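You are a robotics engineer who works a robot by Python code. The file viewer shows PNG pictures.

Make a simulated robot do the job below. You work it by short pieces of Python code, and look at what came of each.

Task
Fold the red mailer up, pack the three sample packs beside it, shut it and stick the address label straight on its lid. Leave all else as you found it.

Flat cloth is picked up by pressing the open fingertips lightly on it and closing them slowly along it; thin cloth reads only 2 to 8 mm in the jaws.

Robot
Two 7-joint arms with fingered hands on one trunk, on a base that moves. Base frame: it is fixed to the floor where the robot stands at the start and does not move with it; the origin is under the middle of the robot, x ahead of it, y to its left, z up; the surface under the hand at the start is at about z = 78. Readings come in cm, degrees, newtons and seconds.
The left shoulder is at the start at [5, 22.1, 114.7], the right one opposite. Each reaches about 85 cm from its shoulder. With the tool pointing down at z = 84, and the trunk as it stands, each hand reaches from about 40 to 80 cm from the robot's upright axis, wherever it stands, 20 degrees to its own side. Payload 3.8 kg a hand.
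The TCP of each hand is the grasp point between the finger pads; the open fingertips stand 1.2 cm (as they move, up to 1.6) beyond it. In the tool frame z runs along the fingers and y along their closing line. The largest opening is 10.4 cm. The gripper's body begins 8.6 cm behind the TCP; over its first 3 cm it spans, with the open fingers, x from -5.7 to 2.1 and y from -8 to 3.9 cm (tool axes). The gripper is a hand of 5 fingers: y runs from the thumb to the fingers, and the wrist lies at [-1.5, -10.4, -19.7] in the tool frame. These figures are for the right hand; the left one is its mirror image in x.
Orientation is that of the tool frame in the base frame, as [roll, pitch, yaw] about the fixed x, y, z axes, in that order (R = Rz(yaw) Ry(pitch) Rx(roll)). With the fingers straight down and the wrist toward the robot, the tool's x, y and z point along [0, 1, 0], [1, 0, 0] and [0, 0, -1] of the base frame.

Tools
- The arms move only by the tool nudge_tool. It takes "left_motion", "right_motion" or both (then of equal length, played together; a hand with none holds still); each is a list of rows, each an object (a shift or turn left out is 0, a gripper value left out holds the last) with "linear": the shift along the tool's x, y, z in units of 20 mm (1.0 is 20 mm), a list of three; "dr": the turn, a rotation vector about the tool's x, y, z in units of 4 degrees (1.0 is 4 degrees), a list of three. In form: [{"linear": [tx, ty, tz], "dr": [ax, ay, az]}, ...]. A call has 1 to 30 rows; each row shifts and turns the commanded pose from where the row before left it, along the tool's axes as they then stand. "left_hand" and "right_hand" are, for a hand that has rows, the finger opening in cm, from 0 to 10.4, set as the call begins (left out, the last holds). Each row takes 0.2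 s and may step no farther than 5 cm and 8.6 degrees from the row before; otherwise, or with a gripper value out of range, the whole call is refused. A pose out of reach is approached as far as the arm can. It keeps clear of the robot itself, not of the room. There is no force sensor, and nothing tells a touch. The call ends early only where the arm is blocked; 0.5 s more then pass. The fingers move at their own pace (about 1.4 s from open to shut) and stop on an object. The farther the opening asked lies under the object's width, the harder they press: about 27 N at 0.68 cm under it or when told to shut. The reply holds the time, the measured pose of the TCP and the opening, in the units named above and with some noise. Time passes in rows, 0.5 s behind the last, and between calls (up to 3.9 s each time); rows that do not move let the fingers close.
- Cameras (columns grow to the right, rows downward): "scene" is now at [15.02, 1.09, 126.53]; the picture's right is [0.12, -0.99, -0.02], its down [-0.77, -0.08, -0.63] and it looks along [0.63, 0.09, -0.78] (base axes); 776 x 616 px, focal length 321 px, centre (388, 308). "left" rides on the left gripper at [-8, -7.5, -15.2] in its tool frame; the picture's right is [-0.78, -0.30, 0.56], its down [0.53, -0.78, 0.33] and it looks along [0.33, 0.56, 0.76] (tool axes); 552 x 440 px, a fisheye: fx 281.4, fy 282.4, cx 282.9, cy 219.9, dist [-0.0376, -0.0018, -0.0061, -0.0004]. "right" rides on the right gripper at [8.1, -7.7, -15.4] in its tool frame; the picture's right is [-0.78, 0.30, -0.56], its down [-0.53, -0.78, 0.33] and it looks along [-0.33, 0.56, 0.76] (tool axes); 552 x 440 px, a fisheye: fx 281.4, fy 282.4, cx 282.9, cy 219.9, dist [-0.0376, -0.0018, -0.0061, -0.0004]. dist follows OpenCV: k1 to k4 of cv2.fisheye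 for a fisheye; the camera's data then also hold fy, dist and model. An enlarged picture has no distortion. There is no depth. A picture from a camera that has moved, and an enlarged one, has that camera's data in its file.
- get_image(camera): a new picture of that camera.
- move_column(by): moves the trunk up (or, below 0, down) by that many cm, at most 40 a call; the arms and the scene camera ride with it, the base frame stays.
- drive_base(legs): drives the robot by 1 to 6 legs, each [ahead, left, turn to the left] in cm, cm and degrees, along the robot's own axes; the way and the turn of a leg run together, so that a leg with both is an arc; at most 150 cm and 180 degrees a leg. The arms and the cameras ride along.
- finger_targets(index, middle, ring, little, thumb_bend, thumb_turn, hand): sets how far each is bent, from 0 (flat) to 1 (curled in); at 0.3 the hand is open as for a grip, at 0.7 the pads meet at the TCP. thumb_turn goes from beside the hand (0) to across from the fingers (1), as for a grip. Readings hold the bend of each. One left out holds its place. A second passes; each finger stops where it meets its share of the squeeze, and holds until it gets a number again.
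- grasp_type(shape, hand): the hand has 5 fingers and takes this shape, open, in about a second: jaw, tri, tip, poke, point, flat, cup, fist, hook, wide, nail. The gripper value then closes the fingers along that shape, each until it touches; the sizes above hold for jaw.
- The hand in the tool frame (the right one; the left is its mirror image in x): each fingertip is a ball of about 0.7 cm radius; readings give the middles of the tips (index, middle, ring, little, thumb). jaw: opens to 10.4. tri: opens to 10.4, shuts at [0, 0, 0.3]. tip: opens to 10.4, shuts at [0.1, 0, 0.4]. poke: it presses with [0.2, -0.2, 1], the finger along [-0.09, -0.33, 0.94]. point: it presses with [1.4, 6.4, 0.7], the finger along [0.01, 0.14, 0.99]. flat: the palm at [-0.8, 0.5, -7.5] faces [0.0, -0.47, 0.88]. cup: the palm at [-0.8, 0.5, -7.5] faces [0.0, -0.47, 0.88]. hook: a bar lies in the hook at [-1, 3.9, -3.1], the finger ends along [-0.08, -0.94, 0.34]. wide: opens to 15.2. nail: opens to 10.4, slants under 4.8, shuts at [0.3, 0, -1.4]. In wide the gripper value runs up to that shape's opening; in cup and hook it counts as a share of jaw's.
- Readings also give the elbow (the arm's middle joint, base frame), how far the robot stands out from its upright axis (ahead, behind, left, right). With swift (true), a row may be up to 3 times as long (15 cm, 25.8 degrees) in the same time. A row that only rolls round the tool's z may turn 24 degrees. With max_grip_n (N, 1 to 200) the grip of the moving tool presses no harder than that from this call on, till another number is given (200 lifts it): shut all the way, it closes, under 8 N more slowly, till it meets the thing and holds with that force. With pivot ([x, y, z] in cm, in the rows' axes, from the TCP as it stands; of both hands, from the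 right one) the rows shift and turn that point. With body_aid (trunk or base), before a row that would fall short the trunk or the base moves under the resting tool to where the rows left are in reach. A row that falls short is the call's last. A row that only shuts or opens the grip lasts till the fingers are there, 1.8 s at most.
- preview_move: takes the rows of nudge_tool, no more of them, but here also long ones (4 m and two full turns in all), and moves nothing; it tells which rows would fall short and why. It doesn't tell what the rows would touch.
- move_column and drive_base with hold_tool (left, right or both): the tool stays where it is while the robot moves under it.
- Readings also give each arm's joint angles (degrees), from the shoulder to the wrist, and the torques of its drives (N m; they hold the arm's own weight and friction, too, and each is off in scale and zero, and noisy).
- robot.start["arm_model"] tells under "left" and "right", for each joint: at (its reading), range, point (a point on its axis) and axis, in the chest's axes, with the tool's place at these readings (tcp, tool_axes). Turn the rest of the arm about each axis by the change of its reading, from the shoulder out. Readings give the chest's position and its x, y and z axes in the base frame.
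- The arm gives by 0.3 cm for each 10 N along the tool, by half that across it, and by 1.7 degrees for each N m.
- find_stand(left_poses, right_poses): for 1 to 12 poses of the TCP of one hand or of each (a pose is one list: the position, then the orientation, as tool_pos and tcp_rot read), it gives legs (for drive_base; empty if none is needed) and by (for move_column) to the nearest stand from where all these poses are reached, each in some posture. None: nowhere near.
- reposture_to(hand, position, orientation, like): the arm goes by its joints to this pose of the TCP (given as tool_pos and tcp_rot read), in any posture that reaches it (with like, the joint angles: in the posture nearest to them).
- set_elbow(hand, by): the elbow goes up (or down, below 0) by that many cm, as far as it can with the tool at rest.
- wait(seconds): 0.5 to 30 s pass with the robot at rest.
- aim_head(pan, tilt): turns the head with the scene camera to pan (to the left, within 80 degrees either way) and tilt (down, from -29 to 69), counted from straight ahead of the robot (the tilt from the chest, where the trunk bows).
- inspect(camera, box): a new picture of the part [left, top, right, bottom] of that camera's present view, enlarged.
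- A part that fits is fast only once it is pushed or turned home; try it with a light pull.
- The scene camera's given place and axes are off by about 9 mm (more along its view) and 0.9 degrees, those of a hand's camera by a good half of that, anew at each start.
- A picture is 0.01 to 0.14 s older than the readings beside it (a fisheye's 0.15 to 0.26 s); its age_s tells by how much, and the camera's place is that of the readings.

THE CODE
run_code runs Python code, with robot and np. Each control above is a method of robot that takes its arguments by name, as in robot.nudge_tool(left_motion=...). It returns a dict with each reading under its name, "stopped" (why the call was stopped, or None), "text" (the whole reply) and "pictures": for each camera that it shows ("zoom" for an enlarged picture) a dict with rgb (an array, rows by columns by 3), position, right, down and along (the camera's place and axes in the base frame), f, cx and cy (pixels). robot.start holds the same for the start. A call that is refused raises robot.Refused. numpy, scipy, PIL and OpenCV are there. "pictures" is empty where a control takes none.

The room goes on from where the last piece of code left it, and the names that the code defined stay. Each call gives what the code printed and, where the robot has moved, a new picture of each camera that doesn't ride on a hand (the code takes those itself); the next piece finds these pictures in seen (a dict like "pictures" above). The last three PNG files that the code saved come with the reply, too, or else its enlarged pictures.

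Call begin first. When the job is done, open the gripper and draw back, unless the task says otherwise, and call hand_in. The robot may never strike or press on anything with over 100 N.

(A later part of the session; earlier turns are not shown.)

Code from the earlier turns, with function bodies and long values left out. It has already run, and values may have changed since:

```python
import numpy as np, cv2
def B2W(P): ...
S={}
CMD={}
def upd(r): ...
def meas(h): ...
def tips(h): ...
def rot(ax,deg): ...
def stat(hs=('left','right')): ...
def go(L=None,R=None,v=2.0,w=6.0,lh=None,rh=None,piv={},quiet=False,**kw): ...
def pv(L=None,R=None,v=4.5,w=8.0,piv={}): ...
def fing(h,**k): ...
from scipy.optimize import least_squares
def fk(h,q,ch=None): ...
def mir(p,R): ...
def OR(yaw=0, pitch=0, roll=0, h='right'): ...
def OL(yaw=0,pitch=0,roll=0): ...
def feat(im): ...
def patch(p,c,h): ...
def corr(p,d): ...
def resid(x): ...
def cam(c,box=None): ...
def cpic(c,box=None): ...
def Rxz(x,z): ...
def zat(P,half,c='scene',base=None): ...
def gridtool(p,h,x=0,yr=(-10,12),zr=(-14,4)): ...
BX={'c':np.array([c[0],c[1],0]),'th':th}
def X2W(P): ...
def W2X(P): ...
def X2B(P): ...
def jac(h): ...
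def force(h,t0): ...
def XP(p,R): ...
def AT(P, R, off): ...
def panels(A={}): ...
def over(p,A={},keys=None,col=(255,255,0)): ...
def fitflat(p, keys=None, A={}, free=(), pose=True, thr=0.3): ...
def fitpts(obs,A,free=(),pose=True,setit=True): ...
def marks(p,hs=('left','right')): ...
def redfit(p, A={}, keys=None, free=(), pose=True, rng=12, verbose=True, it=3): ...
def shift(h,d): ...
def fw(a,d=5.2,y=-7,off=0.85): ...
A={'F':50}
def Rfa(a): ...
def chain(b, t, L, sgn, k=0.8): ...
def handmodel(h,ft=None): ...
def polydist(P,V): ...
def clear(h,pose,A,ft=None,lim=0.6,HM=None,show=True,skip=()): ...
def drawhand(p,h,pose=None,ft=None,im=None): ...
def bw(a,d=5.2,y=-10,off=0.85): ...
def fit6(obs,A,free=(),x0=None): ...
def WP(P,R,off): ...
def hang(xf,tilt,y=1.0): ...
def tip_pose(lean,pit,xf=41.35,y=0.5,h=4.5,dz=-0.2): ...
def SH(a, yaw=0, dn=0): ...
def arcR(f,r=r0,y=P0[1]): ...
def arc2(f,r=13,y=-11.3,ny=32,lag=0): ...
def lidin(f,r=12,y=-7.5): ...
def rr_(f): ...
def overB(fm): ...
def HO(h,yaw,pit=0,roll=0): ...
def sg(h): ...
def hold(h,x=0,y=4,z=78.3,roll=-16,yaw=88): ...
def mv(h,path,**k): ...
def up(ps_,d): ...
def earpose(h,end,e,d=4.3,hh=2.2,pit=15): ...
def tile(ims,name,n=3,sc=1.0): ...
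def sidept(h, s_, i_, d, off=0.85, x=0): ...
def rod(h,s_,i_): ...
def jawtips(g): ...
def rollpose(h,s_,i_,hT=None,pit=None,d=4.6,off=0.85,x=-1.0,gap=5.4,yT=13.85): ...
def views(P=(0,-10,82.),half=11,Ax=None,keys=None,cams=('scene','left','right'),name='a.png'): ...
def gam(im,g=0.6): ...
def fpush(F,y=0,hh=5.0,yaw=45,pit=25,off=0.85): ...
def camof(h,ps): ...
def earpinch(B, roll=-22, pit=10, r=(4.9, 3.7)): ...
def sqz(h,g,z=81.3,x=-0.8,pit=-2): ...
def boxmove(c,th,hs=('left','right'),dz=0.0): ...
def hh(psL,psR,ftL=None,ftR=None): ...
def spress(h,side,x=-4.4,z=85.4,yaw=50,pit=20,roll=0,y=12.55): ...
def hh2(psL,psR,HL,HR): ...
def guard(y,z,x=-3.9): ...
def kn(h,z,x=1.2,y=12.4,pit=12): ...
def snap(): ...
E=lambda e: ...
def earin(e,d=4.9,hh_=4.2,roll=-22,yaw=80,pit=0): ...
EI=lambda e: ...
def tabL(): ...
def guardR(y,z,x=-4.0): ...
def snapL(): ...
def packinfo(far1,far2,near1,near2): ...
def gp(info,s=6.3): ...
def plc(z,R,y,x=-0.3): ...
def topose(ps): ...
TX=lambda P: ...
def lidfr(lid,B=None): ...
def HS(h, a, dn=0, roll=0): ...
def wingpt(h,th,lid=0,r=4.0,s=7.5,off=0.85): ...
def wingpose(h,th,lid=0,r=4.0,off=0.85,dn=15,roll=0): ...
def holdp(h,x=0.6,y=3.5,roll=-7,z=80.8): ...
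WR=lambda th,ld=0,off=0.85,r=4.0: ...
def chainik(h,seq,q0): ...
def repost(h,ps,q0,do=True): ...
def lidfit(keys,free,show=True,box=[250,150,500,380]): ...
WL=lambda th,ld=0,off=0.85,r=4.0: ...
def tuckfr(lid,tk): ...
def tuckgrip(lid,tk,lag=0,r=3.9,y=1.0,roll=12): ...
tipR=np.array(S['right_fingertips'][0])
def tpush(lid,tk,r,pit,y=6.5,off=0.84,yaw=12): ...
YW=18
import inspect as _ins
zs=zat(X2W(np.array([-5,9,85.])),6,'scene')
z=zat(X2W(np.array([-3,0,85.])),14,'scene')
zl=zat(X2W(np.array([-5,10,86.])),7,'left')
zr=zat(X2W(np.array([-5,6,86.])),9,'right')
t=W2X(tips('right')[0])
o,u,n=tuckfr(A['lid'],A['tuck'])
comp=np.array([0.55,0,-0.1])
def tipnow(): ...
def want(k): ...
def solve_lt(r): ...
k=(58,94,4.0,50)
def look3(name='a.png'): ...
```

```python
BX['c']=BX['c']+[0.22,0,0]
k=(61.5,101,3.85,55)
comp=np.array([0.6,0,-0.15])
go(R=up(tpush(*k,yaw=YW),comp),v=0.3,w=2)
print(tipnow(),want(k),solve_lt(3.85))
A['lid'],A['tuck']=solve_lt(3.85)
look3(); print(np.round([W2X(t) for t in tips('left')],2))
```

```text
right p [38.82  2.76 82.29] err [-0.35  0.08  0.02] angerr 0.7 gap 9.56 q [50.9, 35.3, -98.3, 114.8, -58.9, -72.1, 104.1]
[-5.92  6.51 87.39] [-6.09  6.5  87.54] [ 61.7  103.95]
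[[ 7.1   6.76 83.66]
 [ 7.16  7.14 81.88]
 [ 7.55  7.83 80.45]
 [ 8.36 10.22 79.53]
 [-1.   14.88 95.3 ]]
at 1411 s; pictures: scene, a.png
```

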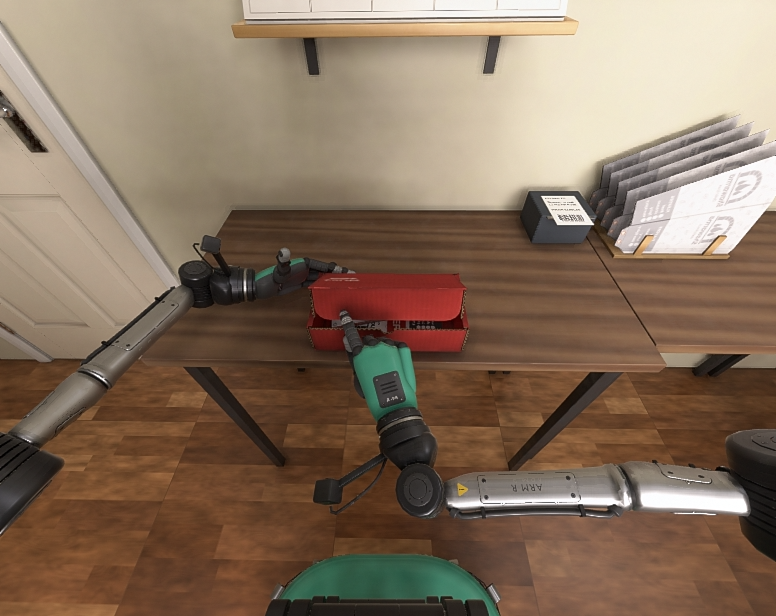

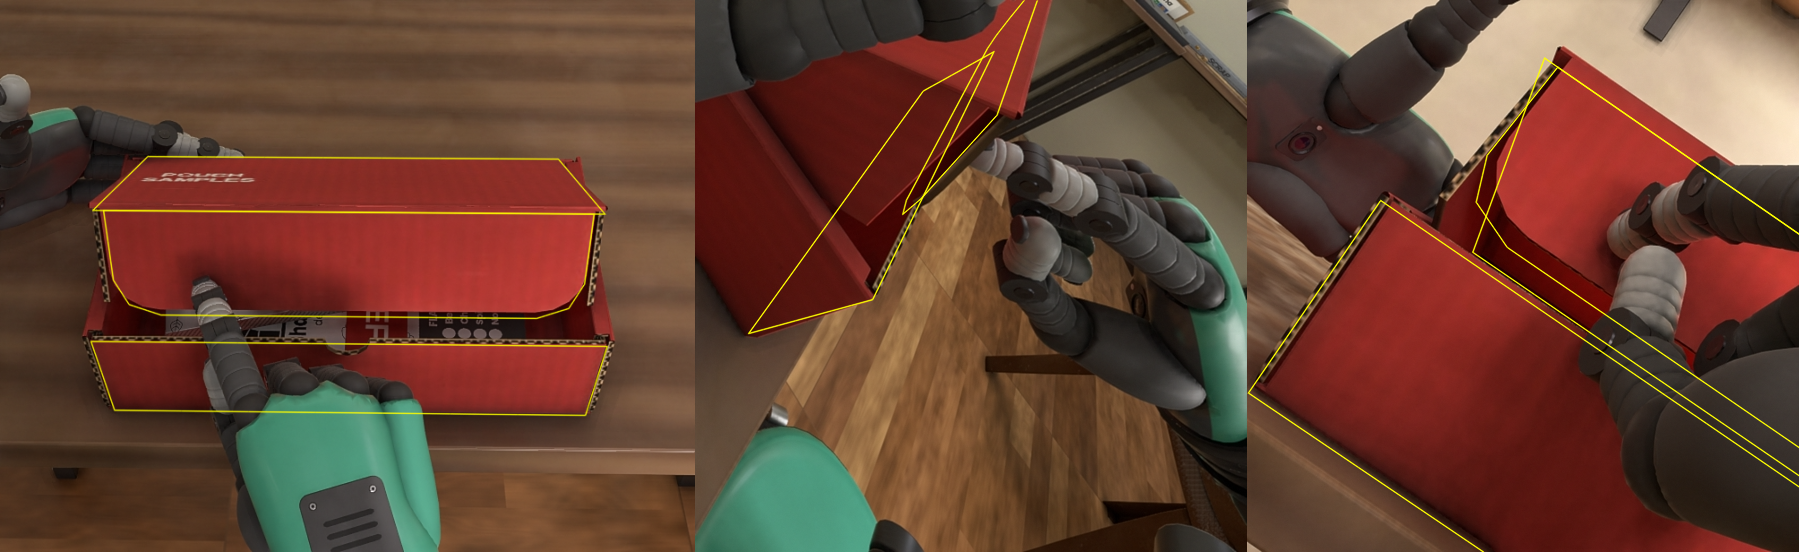

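```python
zs=zat(X2W(np.array([-6,9.5,85.])),3.5,'scene'); zl=zat(X2W(np.array([-6,10,85.2])),3.2,'left'); zr=zat(X2W(np.array([-6,10,85.2])),3.2,'right')
from PIL import Image
for nm,z_ in (('a',zs),('b',zl),('c',zr)):
    Image.fromarray(gam(z_['rgb']) if callable(gam) else z_['rgb']).save(nm+'.png'); print(z_['rgb'].shape, W2X(B2W(z_['position'])))
print(np.round(panels(A)['tuck'],2)); print(np.round(panels(A)['F'],2))
```

```text
(616, 776, 3) [-37.83  -0.96 125.29]
(552, 552, 3) [-0.17 25.17 96.29]
(552, 552, 3) [-27.7    6.62  85.08]
[[ -3.99 -11.3   90.83]
 [ -5.11 -11.3   87.19]
 [ -5.52 -10.7   85.86]
 [ -5.7   -9.2   85.28]
 [ -5.7    9.2   85.28]
 [ -5.52  10.7   85.86]
 [ -5.11  11.3   87.19]
 [ -3.99  11.3   90.83]]
[[ -6.45 -12.65  78.  ]
 [ -6.67 -12.65  84.38]
 [ -6.67  12.65  84.38]
 [ -6.45  12.65  78.  ]]
at 1411 s; pictures: a.png, b.png, c.png
```

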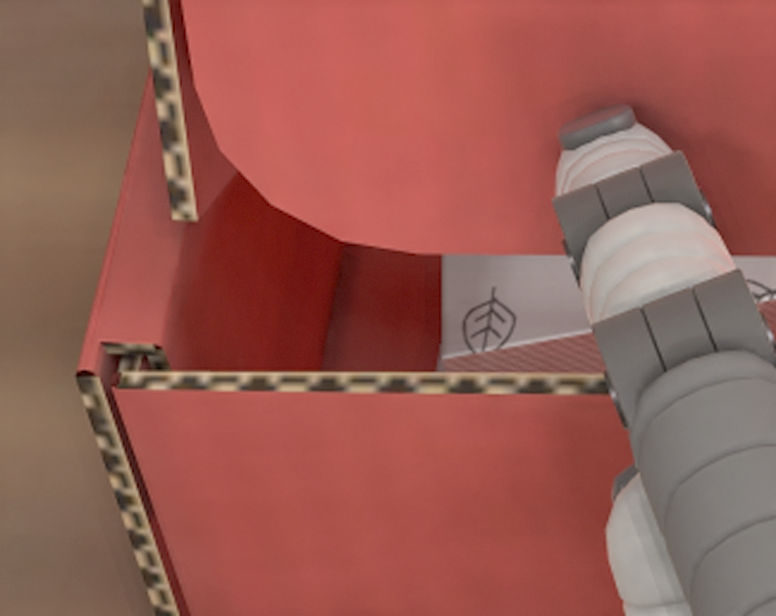

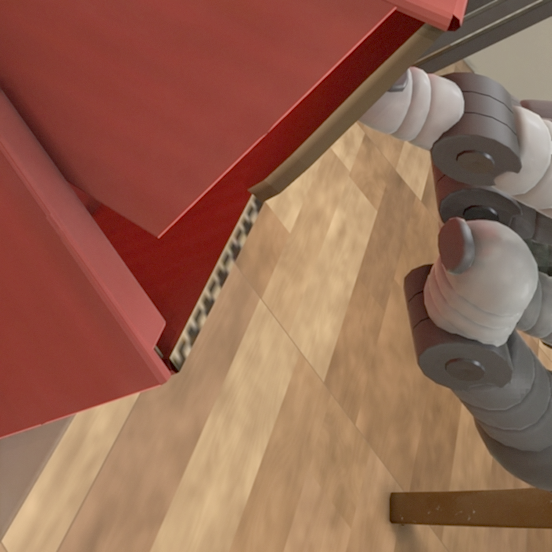

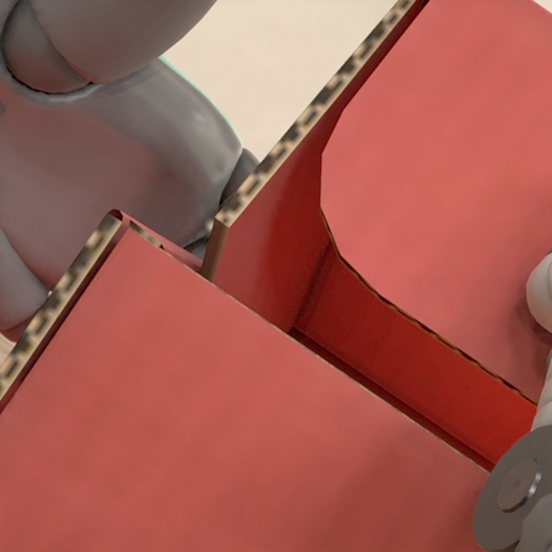

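```python
for k in [(66,102,3.8,58),(69,100.5,3.75,59),(72,99,3.7,60)]:
    P_=up(tpush(*k,yaw=YW),comp); print(k,want(k)); 
    clear('right',up(P_,[-0.35,0,0]),dict(A,lid=k[0],tuck=k[1]),lim=0.8,skip=('spicy','beef','chick'))
k=(68,100.5,3.8,58)
go(R=up(tpush(*k,yaw=YW),comp),v=0.3,w=2)
print(tipnow(),want(k),solve_lt(3.85))
A['lid'],A['tuck']=solve_lt(3.85)
look3(); print(np.round([W2X(t) for t in tips('left')],2))
```

```text
(66, 102, 3.8, 58) [-6.22  6.5  86.54]
{'tuck': ('index3', -0.3)}
(69, 100.5, 3.75, 59) [-6.4   6.5  85.95]
{'F': ('index3', 0.6), 'tuck': ('index3', -0.3)}
(72, 99, 3.7, 60) [-6.55  6.5  85.35]
{'F': ('index3', 0.0), 'tuck': ('index3', -0.3)}
right p [38.84  2.79 80.75] err [-0.29  0.03  0.08] angerr 0.3 gap 9.56 q [49.2, 33.9, -99.3, 110.2, -64.3, -72.9, 108.1]
[-6.2   6.53 86.13] [-6.38  6.5  86.13] [ 67.4  103.42]
[[ 7.1   6.77 83.65]
 [ 7.17  7.15 81.87]
 [ 7.56  7.84 80.44]
 [ 8.37 10.23 79.52]
 [-1.   14.9  95.29]]
at 1412 s; pictures: scene, a.png
```

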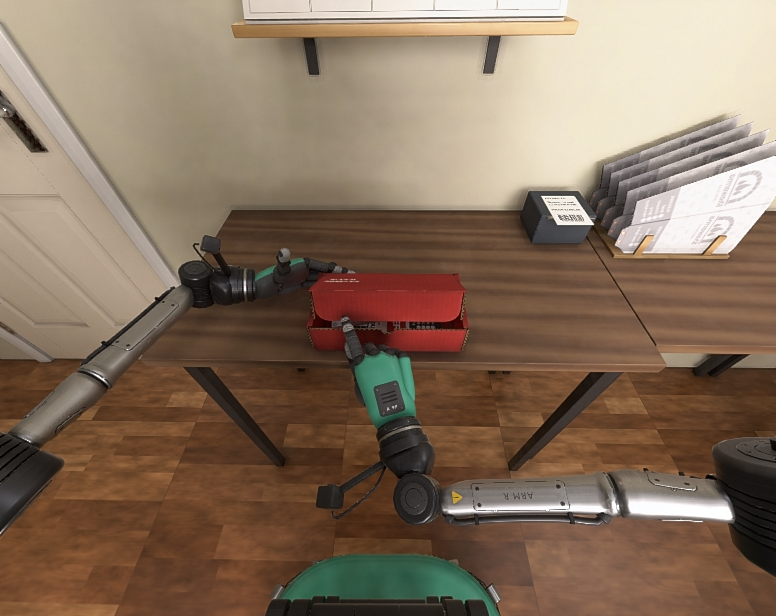

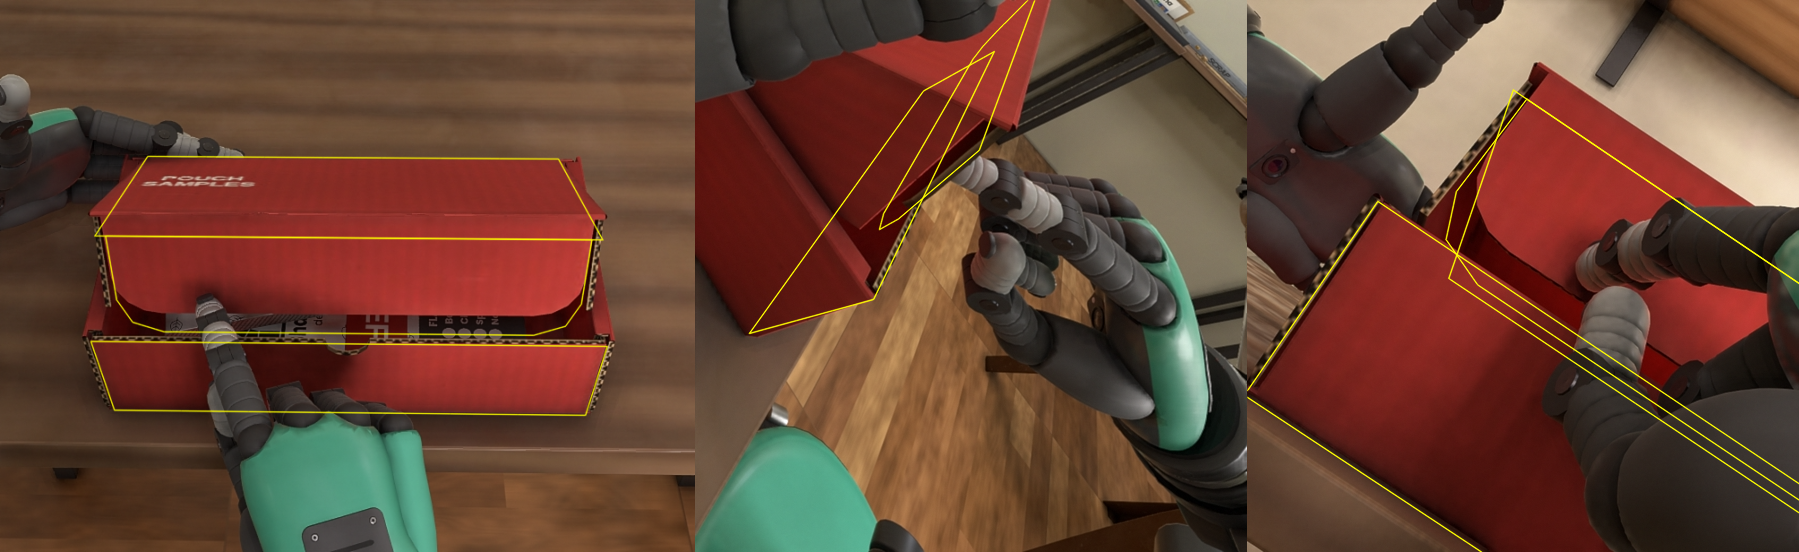

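```python
print({k:v for k,v in S.items() if 'left' in k and k not in ('left_joint torques',)})
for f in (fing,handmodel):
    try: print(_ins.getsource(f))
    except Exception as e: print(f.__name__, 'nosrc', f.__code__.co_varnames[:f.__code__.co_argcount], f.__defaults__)
p,R=meas('left'); print(W2X(p)); print(np.round(R,2))
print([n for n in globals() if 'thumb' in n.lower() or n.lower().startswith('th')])
```

```text
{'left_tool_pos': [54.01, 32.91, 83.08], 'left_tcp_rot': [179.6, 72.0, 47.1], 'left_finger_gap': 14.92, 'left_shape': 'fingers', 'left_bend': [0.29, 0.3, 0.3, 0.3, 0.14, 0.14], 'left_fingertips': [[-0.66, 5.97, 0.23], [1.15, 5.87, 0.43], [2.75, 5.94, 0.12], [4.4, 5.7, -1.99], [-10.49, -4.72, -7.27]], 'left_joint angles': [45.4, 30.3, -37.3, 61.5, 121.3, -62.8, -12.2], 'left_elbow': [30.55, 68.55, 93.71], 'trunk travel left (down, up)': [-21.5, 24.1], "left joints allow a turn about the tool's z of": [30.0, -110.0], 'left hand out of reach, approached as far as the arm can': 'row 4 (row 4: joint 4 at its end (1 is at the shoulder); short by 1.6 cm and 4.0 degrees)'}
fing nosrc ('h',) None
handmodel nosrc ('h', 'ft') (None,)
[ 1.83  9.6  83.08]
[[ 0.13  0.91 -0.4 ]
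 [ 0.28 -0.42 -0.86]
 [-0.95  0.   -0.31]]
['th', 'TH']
at 1412 s; pictures: none, as the robot has not moved
```

```python
A['lid'],A['tuck']=61,101
def thinfo():
    t=W2X(tips('left')[4]); o,u,n=lidfr(A['lid']); print(np.round(S['left_bend'],2)[4:],S['left_fingertips'][4],'box',np.round(t,2),'lid u,n',np.round([(t-o)@u,-(t-o)@n],2))
thinfo()
fing('left',thumb_turn=0.3,thumb_bend=0.14); upd(robot.wait(seconds=0.5)); thinfo()
fing('left',thumb_turn=0.3,thumb_bend=0.28); upd(robot.wait(seconds=0.5)); thinfo()
```

```text
[0.14 0.14] [-10.49, -4.72, -7.27] box [-1.   14.9  95.29] lid u,n [12.36  5.22]
[0.16 0.29] [-9.14, -5.91, -4.83] box [-2.85 13.65 93.24] lid u,n [12.86  2.5 ]
[0.28 0.29] [-9.19, -4.84, -4.15] box [-2.14 12.61 93.08] lid u,n [12.17  2.74]
at 1416 s; pictures: scene
```

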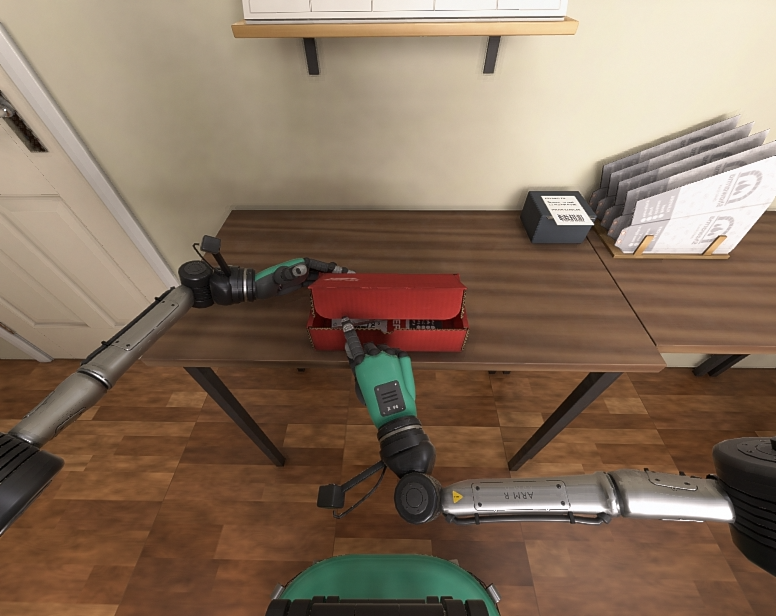

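```python
fing('left',thumb_turn=0.3,thumb_bend=0.55); upd(robot.wait(seconds=0.5)); thinfo()
fing('left',thumb_turn=0.42,thumb_bend=0.55); upd(robot.wait(seconds=0.5)); thinfo()
look3()
```

```text
[0.38 0.27] [-8.8, -2.76, -3.52] box [-0.44 11.32 92.52] lid u,n [10.43  3.16]
[0.39 0.32] [-7.04, -2.42, -1.94] box [-0.5  10.3  90.36] lid u,n [9.35 1.29]
at 1419 s; pictures: scene, a.png
```

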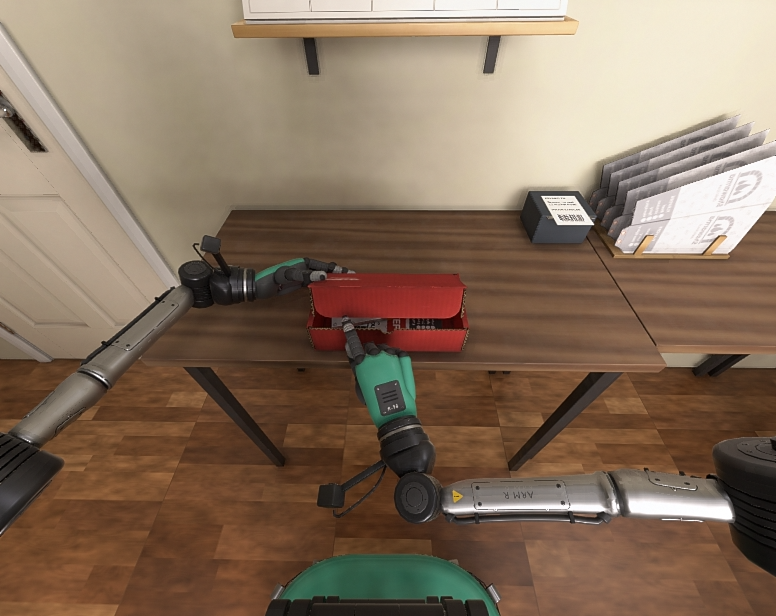

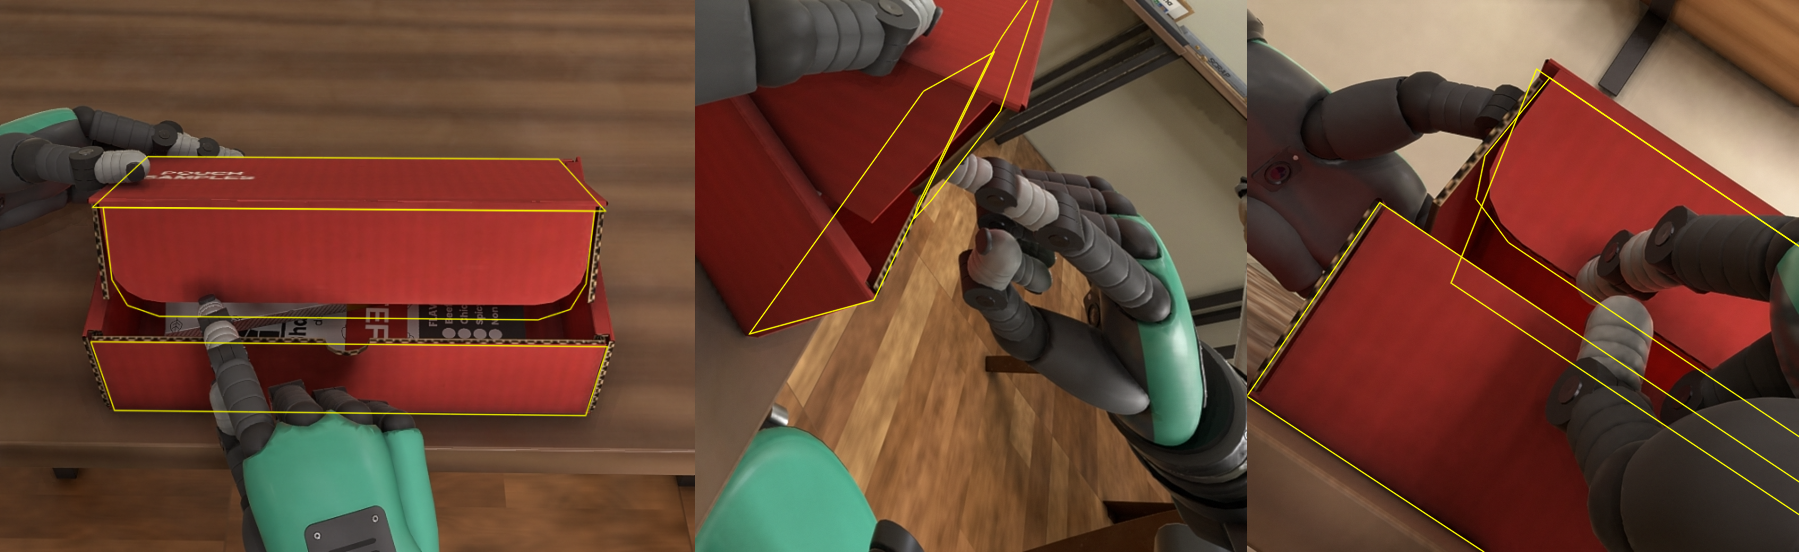

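```python
fing('left',thumb_turn=0.53,thumb_bend=0.55); thinfo()
A['lid']=68
look3(); print(tipnow())
```

```text
[0.39 0.33] [-7.02, -2.92, -1.94] box [-0.95 10.51 90.35] lid u,n [9.72 1.05]
[-6.03  6.35 85.88]
at 1421 s; pictures: scene, a.png
```

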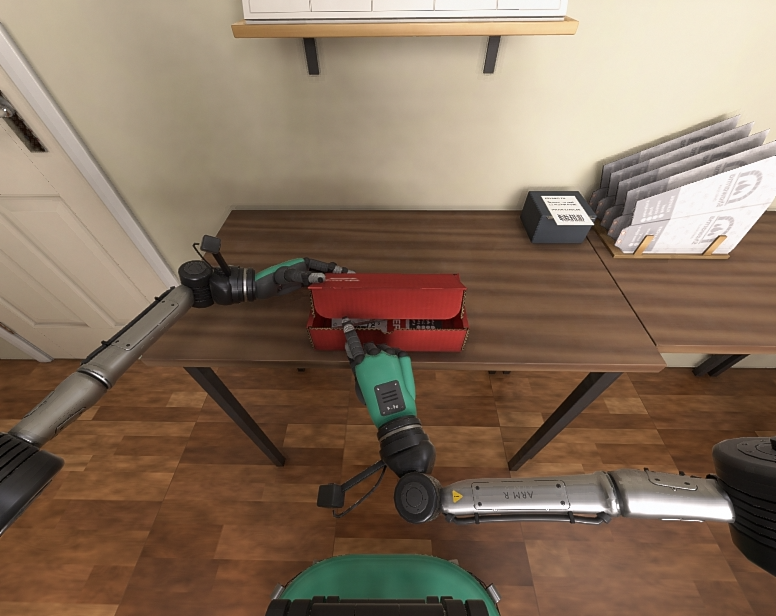

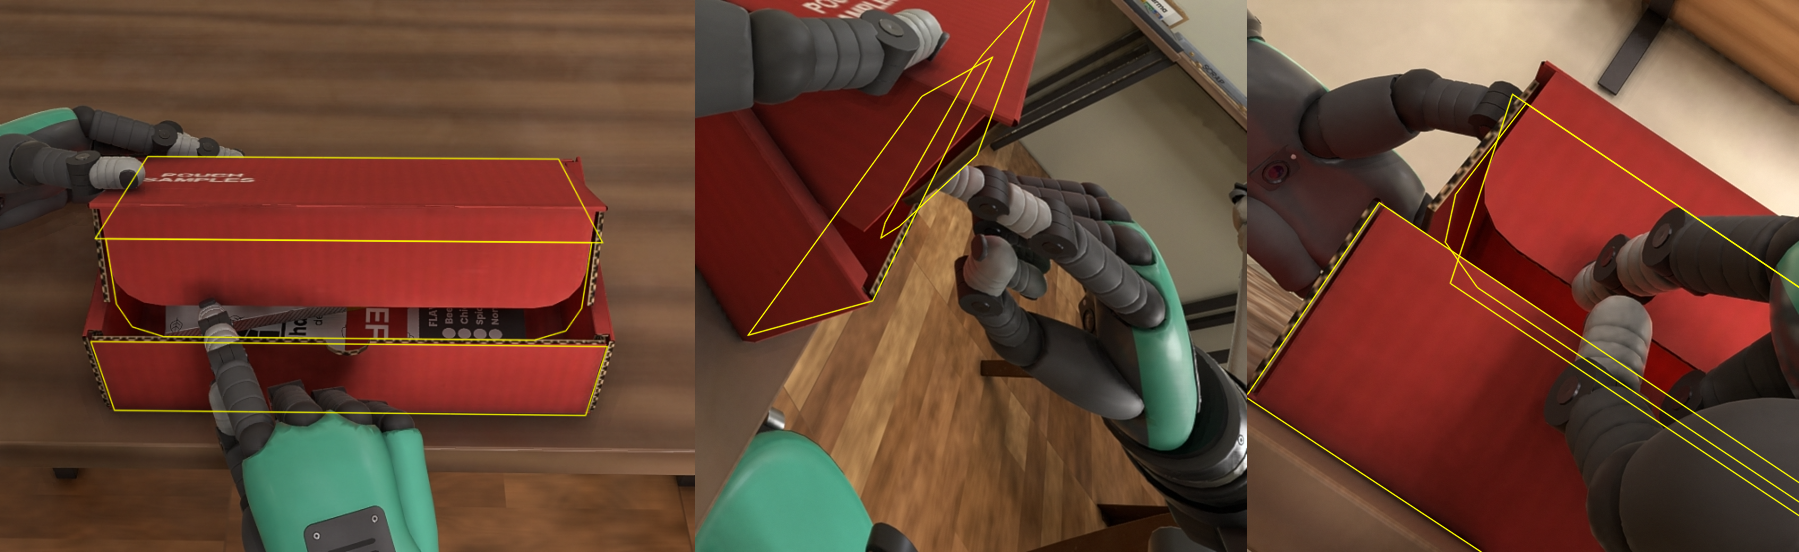

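```python
A['lid']=59.5
stat()
z1=zat(X2W(np.array([-5.5,6.5,86.])),2.2,'right'); z2=zat(X2W(np.array([-5.5,7,86.])),2.5,'left'); z3=zat(X2W(np.array([0,12,85.5])),5,'left'); z4=zat(X2W(np.array([-3,-11.5,85.5])),3.5,'scene'); z5=zat(X2W(np.array([-3,11.5,85.5])),3.5,'scene'); z6=zat(X2W(np.array([-3,12,87.])),5,'right')
tile([gam(z['rgb']) for z in (z1,z2,z3,z4,z5,z6)],'a.png',n=3)
```

```text
left p [49.58  8.05 83.08] err [-0.11 -0.07  0.15] angerr 0.1 gap 9.76 q [45.5, 30.3, -37.3, 61.5, 121.3, -62.8, -12.1]
right p [38.93  2.6  80.79] err [-0.2  -0.16  0.12] angerr 0.5 gap 9.61 q [49.2, 33.9, -99.3, 110.0, -64.5, -72.7, 108.4]
at 1421 s; pictures: a.png
```

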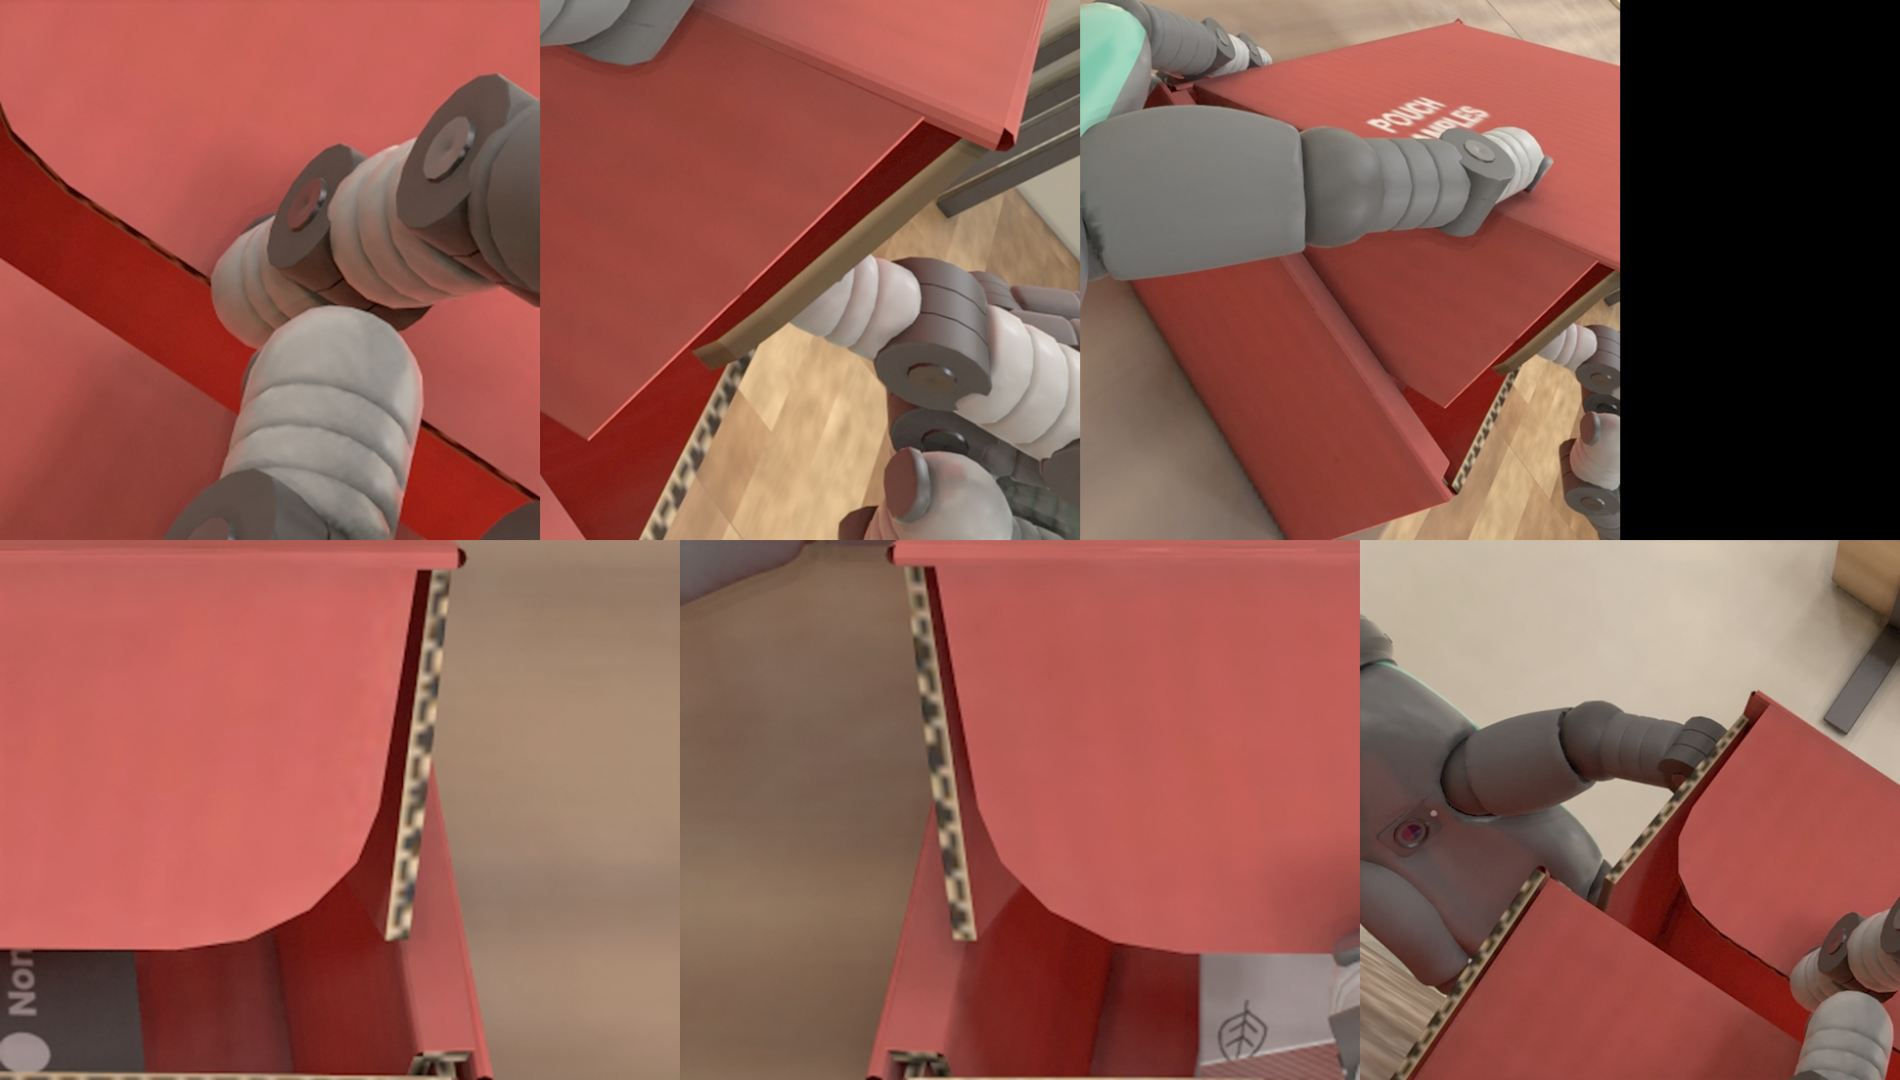

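```python
go(R=up(CMD['right'],[-0.15,0,1.5]),v=0.4,w=2); print(tipnow())
def about_hinge(pose,deg):
    o=X2W(lidfr(0)[0]); Rz=rot('z',BX['th']); Q=Rz@rot('y',-deg)@Rz.T
    return (o+Q@(pose[0]-o),Q@pose[1])
L0=(CMD['left'][0].copy(),CMD['left'][1].copy())
print(W2X(about_hinge((tips('left')[4],np.eye(3)),10)[0]), W2X(tips('left')[4]))
print(pv(L=about_hinge(L0,12)))
clear('left',about_hinge(L0,12),dict(A,lid=71),lim=1.0,skip=('spicy','beef','chick'))
clear('left',L0,dict(A,lid=59.5),lim=1.0,skip=('spicy','beef','chick'))
look3()
```

```text
right p [38.94  2.82 82.11] err [-0.05  0.06 -0.06] angerr 0.4 gap 0.0 q [50.7, 34.6, -99.4, 112.9, -62.5, -73.4, 106.4]
[-5.91  6.44 87.49]
[-1.69 10.5  88.97] [-0.76 10.5  90.37]
every row is in reach
{'stopped': None, 'text': 'every row is in reach\nleft fingertips at the last pose, as now bent (base frame): [[58.4, 28.5, 83.6], [58.9, 28.7, 82.0], [59.7, 29.2, 80.6], [61.5, 31.2, 79.8], [50.7, 35.0, 88.6]]', 'every row is in reach': '', 'left fingertips at the last pose, as now bent (base frame)': [[58.4, 28.5, 83.6], [58.9, 28.7, 82.0], [59.7, 29.2, 80.6], [61.5, 31.2, 79.8], [50.7, 35.0, 88.6]], 'pictures': {}}
{'B': ('index3', -0.2), 'eBL': ('index1', 0.8), 'lid': ('thumb3', -0.7), 'wL': ('thumb3', -0.7), 'sL': ('index1', 0.8), 'beef': ('wrist', 1.8)}
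{'B': ('index3', -0.3), 'eBL': ('index1', 0.8), 'lid': ('thumb3', -0.6), 'wL': ('thumb3', -0.6), 'sL': ('index1', 0.8), 'table': ('little3', 0.6)}
at 1422 s; pictures: scene, a.png
```

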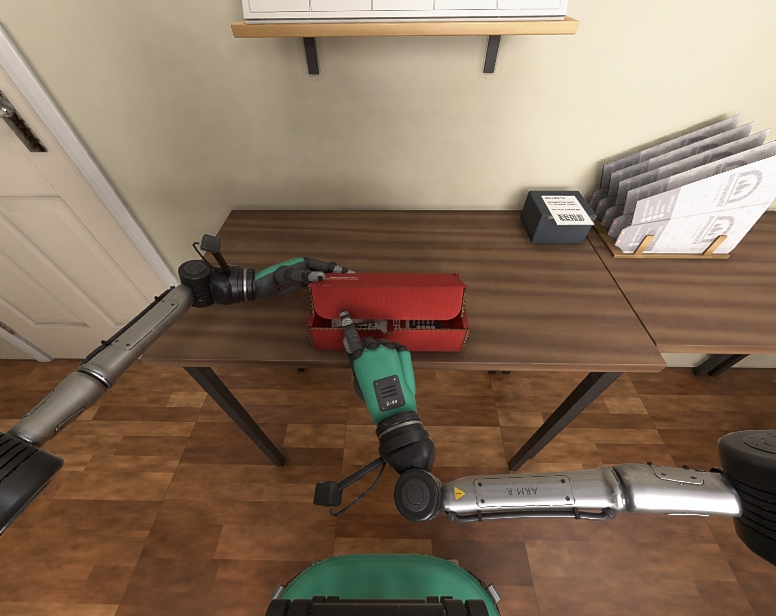

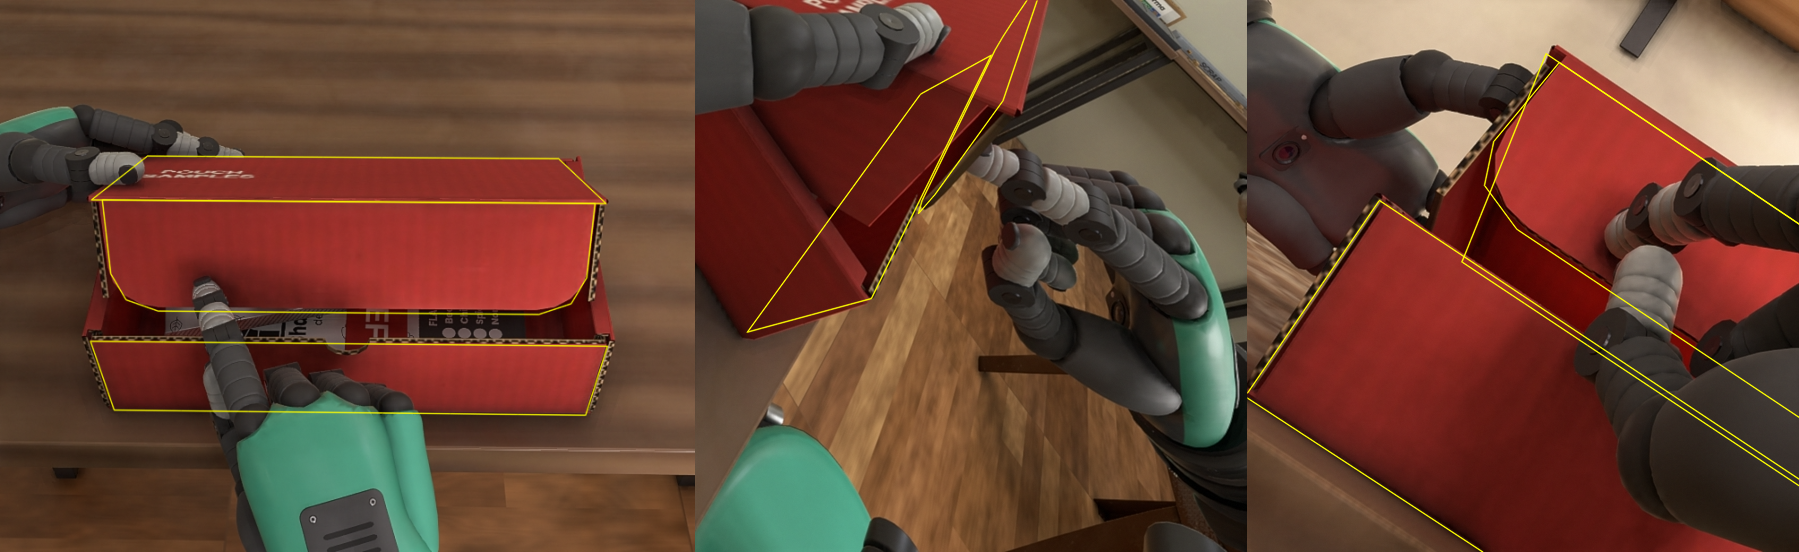

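```python
t0L=np.array(S['left_joint torques']); t0R=np.array(S['right_joint torques'])
R0=(CMD['right'][0].copy(),CMD['right'][1].copy())
go(L=about_hinge(L0,8),R=up(R0,[-0.2,0,-1.0]),v=0.3,w=1.5)
A['lid']=67; A['tuck']=102
thinfo(); print(tipnow()); print(force('left',t0L),force('right',t0R))
look3()
```

```text
left p [49.96  8.09 82.48] err [ 0.02 -0.02  0.21] angerr 0.6 gap 9.77 q [44.0, 29.1, -35.0, 61.2, 121.3, -62.0, -20.5]
right p [38.57  2.85 81.08] err [-0.21  0.08 -0.09] angerr 0.3 gap 9.61 q [49.8, 34.0, -99.8, 111.0, -63.8, -73.4, 107.7]
[0.4  0.32] [-7.28, -2.79, -2.09] box [-1.39 10.54 89.65] lid u,n [9.64 1.23]
[-6.42  6.58 86.41]
[-1.16  0.38  1.29] [-0.35 -0.1   0.35]
at 1424 s; pictures: scene, a.png
```

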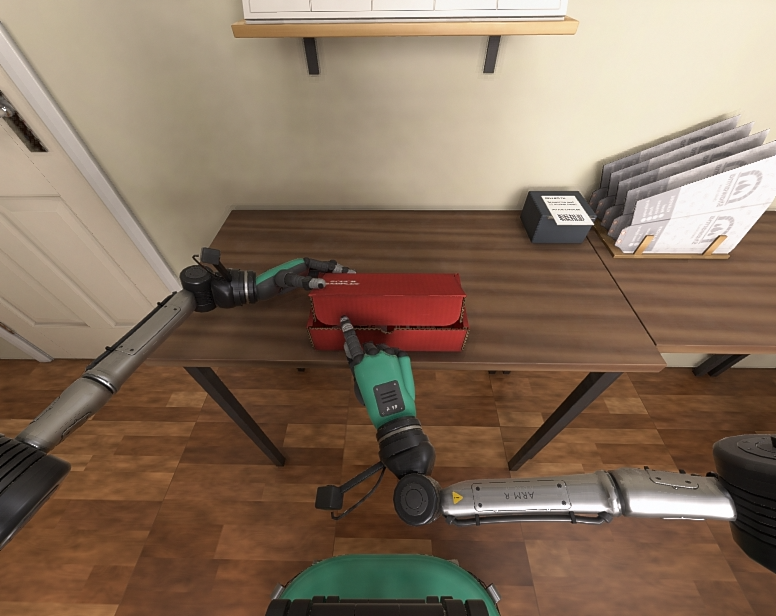

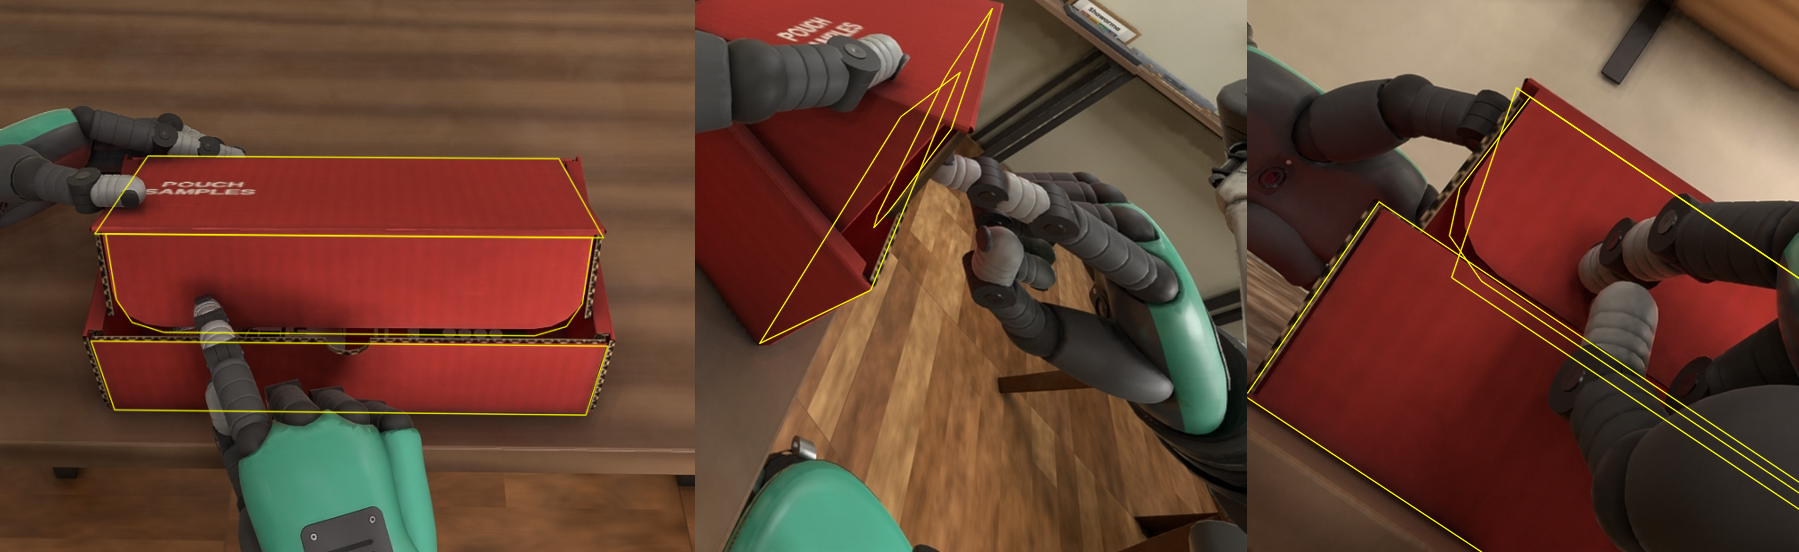

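```python
for d in (17,25,33):
    r=pv(L=about_hinge(L0,d))
    clear('left',about_hinge(L0,d),dict(A,lid=58+d),lim=1.5,skip=('spicy','beef','chick'))
go(L=about_hinge(L0,17),R=up(R0,[-0.35,0,-1.5]),v=0.3,w=1.5)
A['lid']=75; A['tuck']=100
thinfo(); print(tipnow()); print(force('left',t0L),force('right',t0R))
look3()
```

```text
every row is in reach
{'B': ('index3', -0.1), 'eBL': ('index1', 0.9), 'lid': ('thumb3', -0.6), 'wL': ('thumb3', -0.6), 'sL': ('index1', 0.9), 'iL': ('index1', 1.1), 'table': ('little3', 1.5), 'beef': ('wrist', 1.2)}
every row is in reach
{'eFL': ('thumb2', 0.9), 'B': ('index3', 0.0), 'eBL': ('index1', 0.9), 'lid': ('thumb3', -0.6), 'wL': ('thumb3', -0.6), 'sL': ('thumb2', 0.5), 'iL': ('thumb2', 0.6), 'table': ('wrist', 1.5), 'beef': ('wrist', 0.2)}
every row is in reach
{'eFL': ('thumb2', -0.5), 'B': ('index3', 0.1), 'eBL': ('index1', 0.9), 'lid': ('thumb3', -0.6), 'wL': ('thumb3', -0.6), 'sL': ('thumb2', -0.6), 'iL': ('thumb2', -0.6), 'table': ('wrist', 0.5), 'beef': ('wrist', -0.8)}
left p [50.35  8.01 81.88] err [ 0.03 -0.09  0.3 ] angerr 0.5 gap 9.74 q [42.4, 27.4, -32.0, 60.1, 121.6, -61.9, -31.2]
right p [38.29  2.67 80.6 ] err [-0.34 -0.09 -0.07] angerr 0.4 gap 9.61 q [49.3, 33.9, -100.1, 110.6, -64.5, -73.6, 108.1]
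[0.4  0.32] [-7.28, -2.79, -2.09] box [-2.09 10.45 88.38] lid u,n [9.66 1.14]
[-6.68  6.42 85.87]
[-1.6   1.27  2.77] [ 0.49  0.77 -1.2 ]
at 1425 s; pictures: scene, a.png
```

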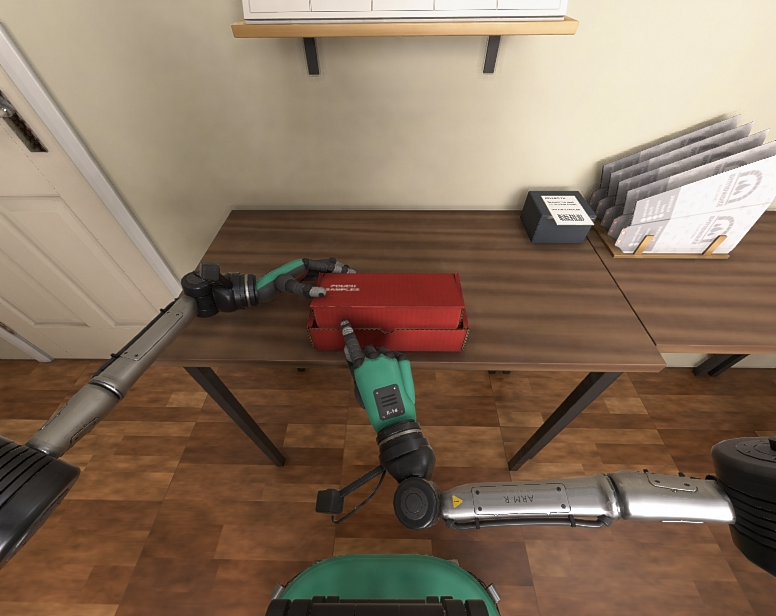

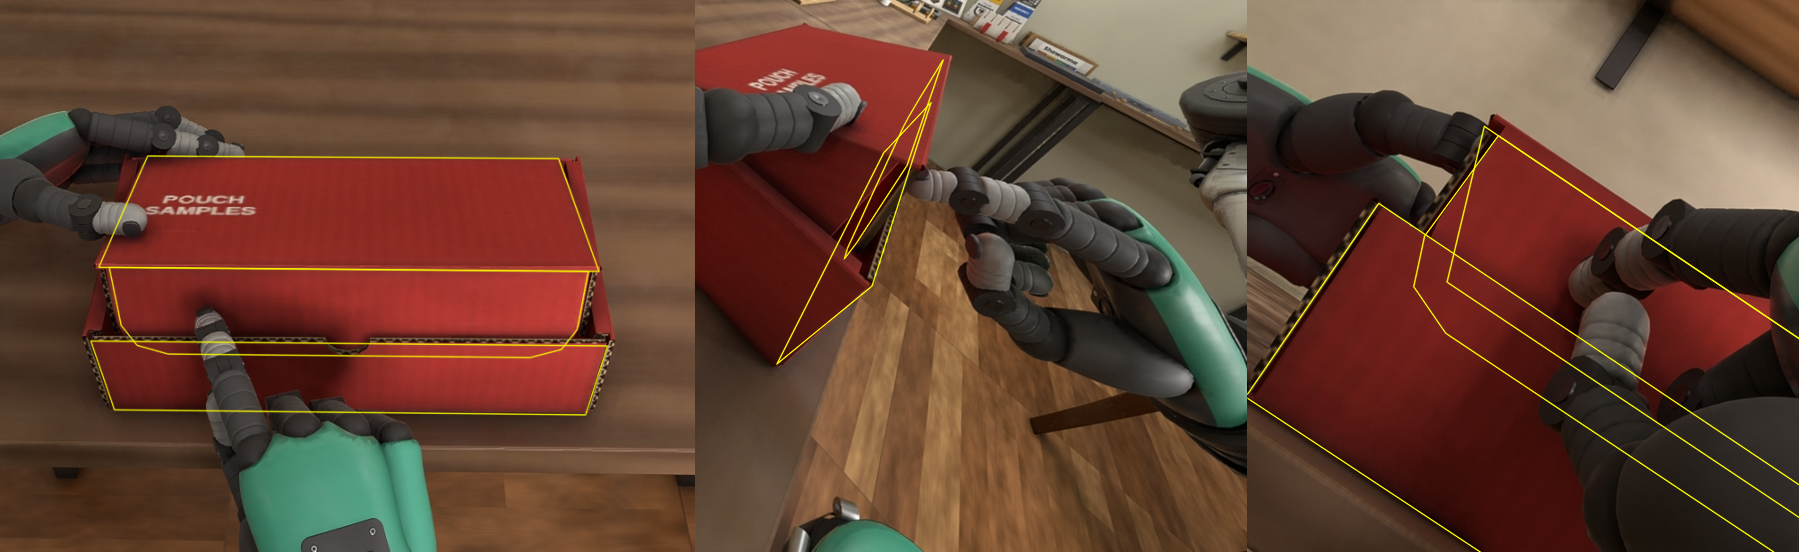

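```python
def lpush(lid,u_=11.2,y=-1.5,pit=25,yaw=18,off=0.85):
    o,u,n=lidfr(lid); return AT(o+u*u_-n*off+[0,y,0],HO('right',yaw,pit,0),tipR)
go(R=up(CMD['right'],[-3,0,0.7]),v=0.6,w=2)
P1=up(CMD['right'],[0,-3,7]); P2=up(lpush(75),[0,0,2.5])
print(W2X(P1[0]),W2X(P2[0]))
for P_ in (P1,P2,lpush(75),lpush(93)): clear('right',P_,dict(A,lid=75 if P_ is not None else 93),lim=1.5,skip=('spicy','beef','chick'))
go(R=P1,v=1.2,w=3); pv(R=P2)
look3()
```

```text
right p [35.5   2.98 81.33] err [-0.13  0.22 -0.04] angerr 0.3 gap 9.61 q [46.9, 34.8, -100.9, 115.1, -66.2, -76.3, 105.0]
[-11.96   1.1   88.37] [-8.61 -4.58 88.43]
{}
{}
{'lid': ('index3', 0.1), 'tuck': ('index3', 0.8)}
{'lid': ('index2', -0.1), 'tuck': ('index2', -0.8)}
right p [35.63 -0.21 88.38] err [-0.    0.02  0.01] angerr 0.3 gap 9.61 q [52.0, 44.1, -98.7, 130.2, -59.8, -75.7, 98.5]
every row is in reach
at 1429 s; pictures: scene, a.png
```

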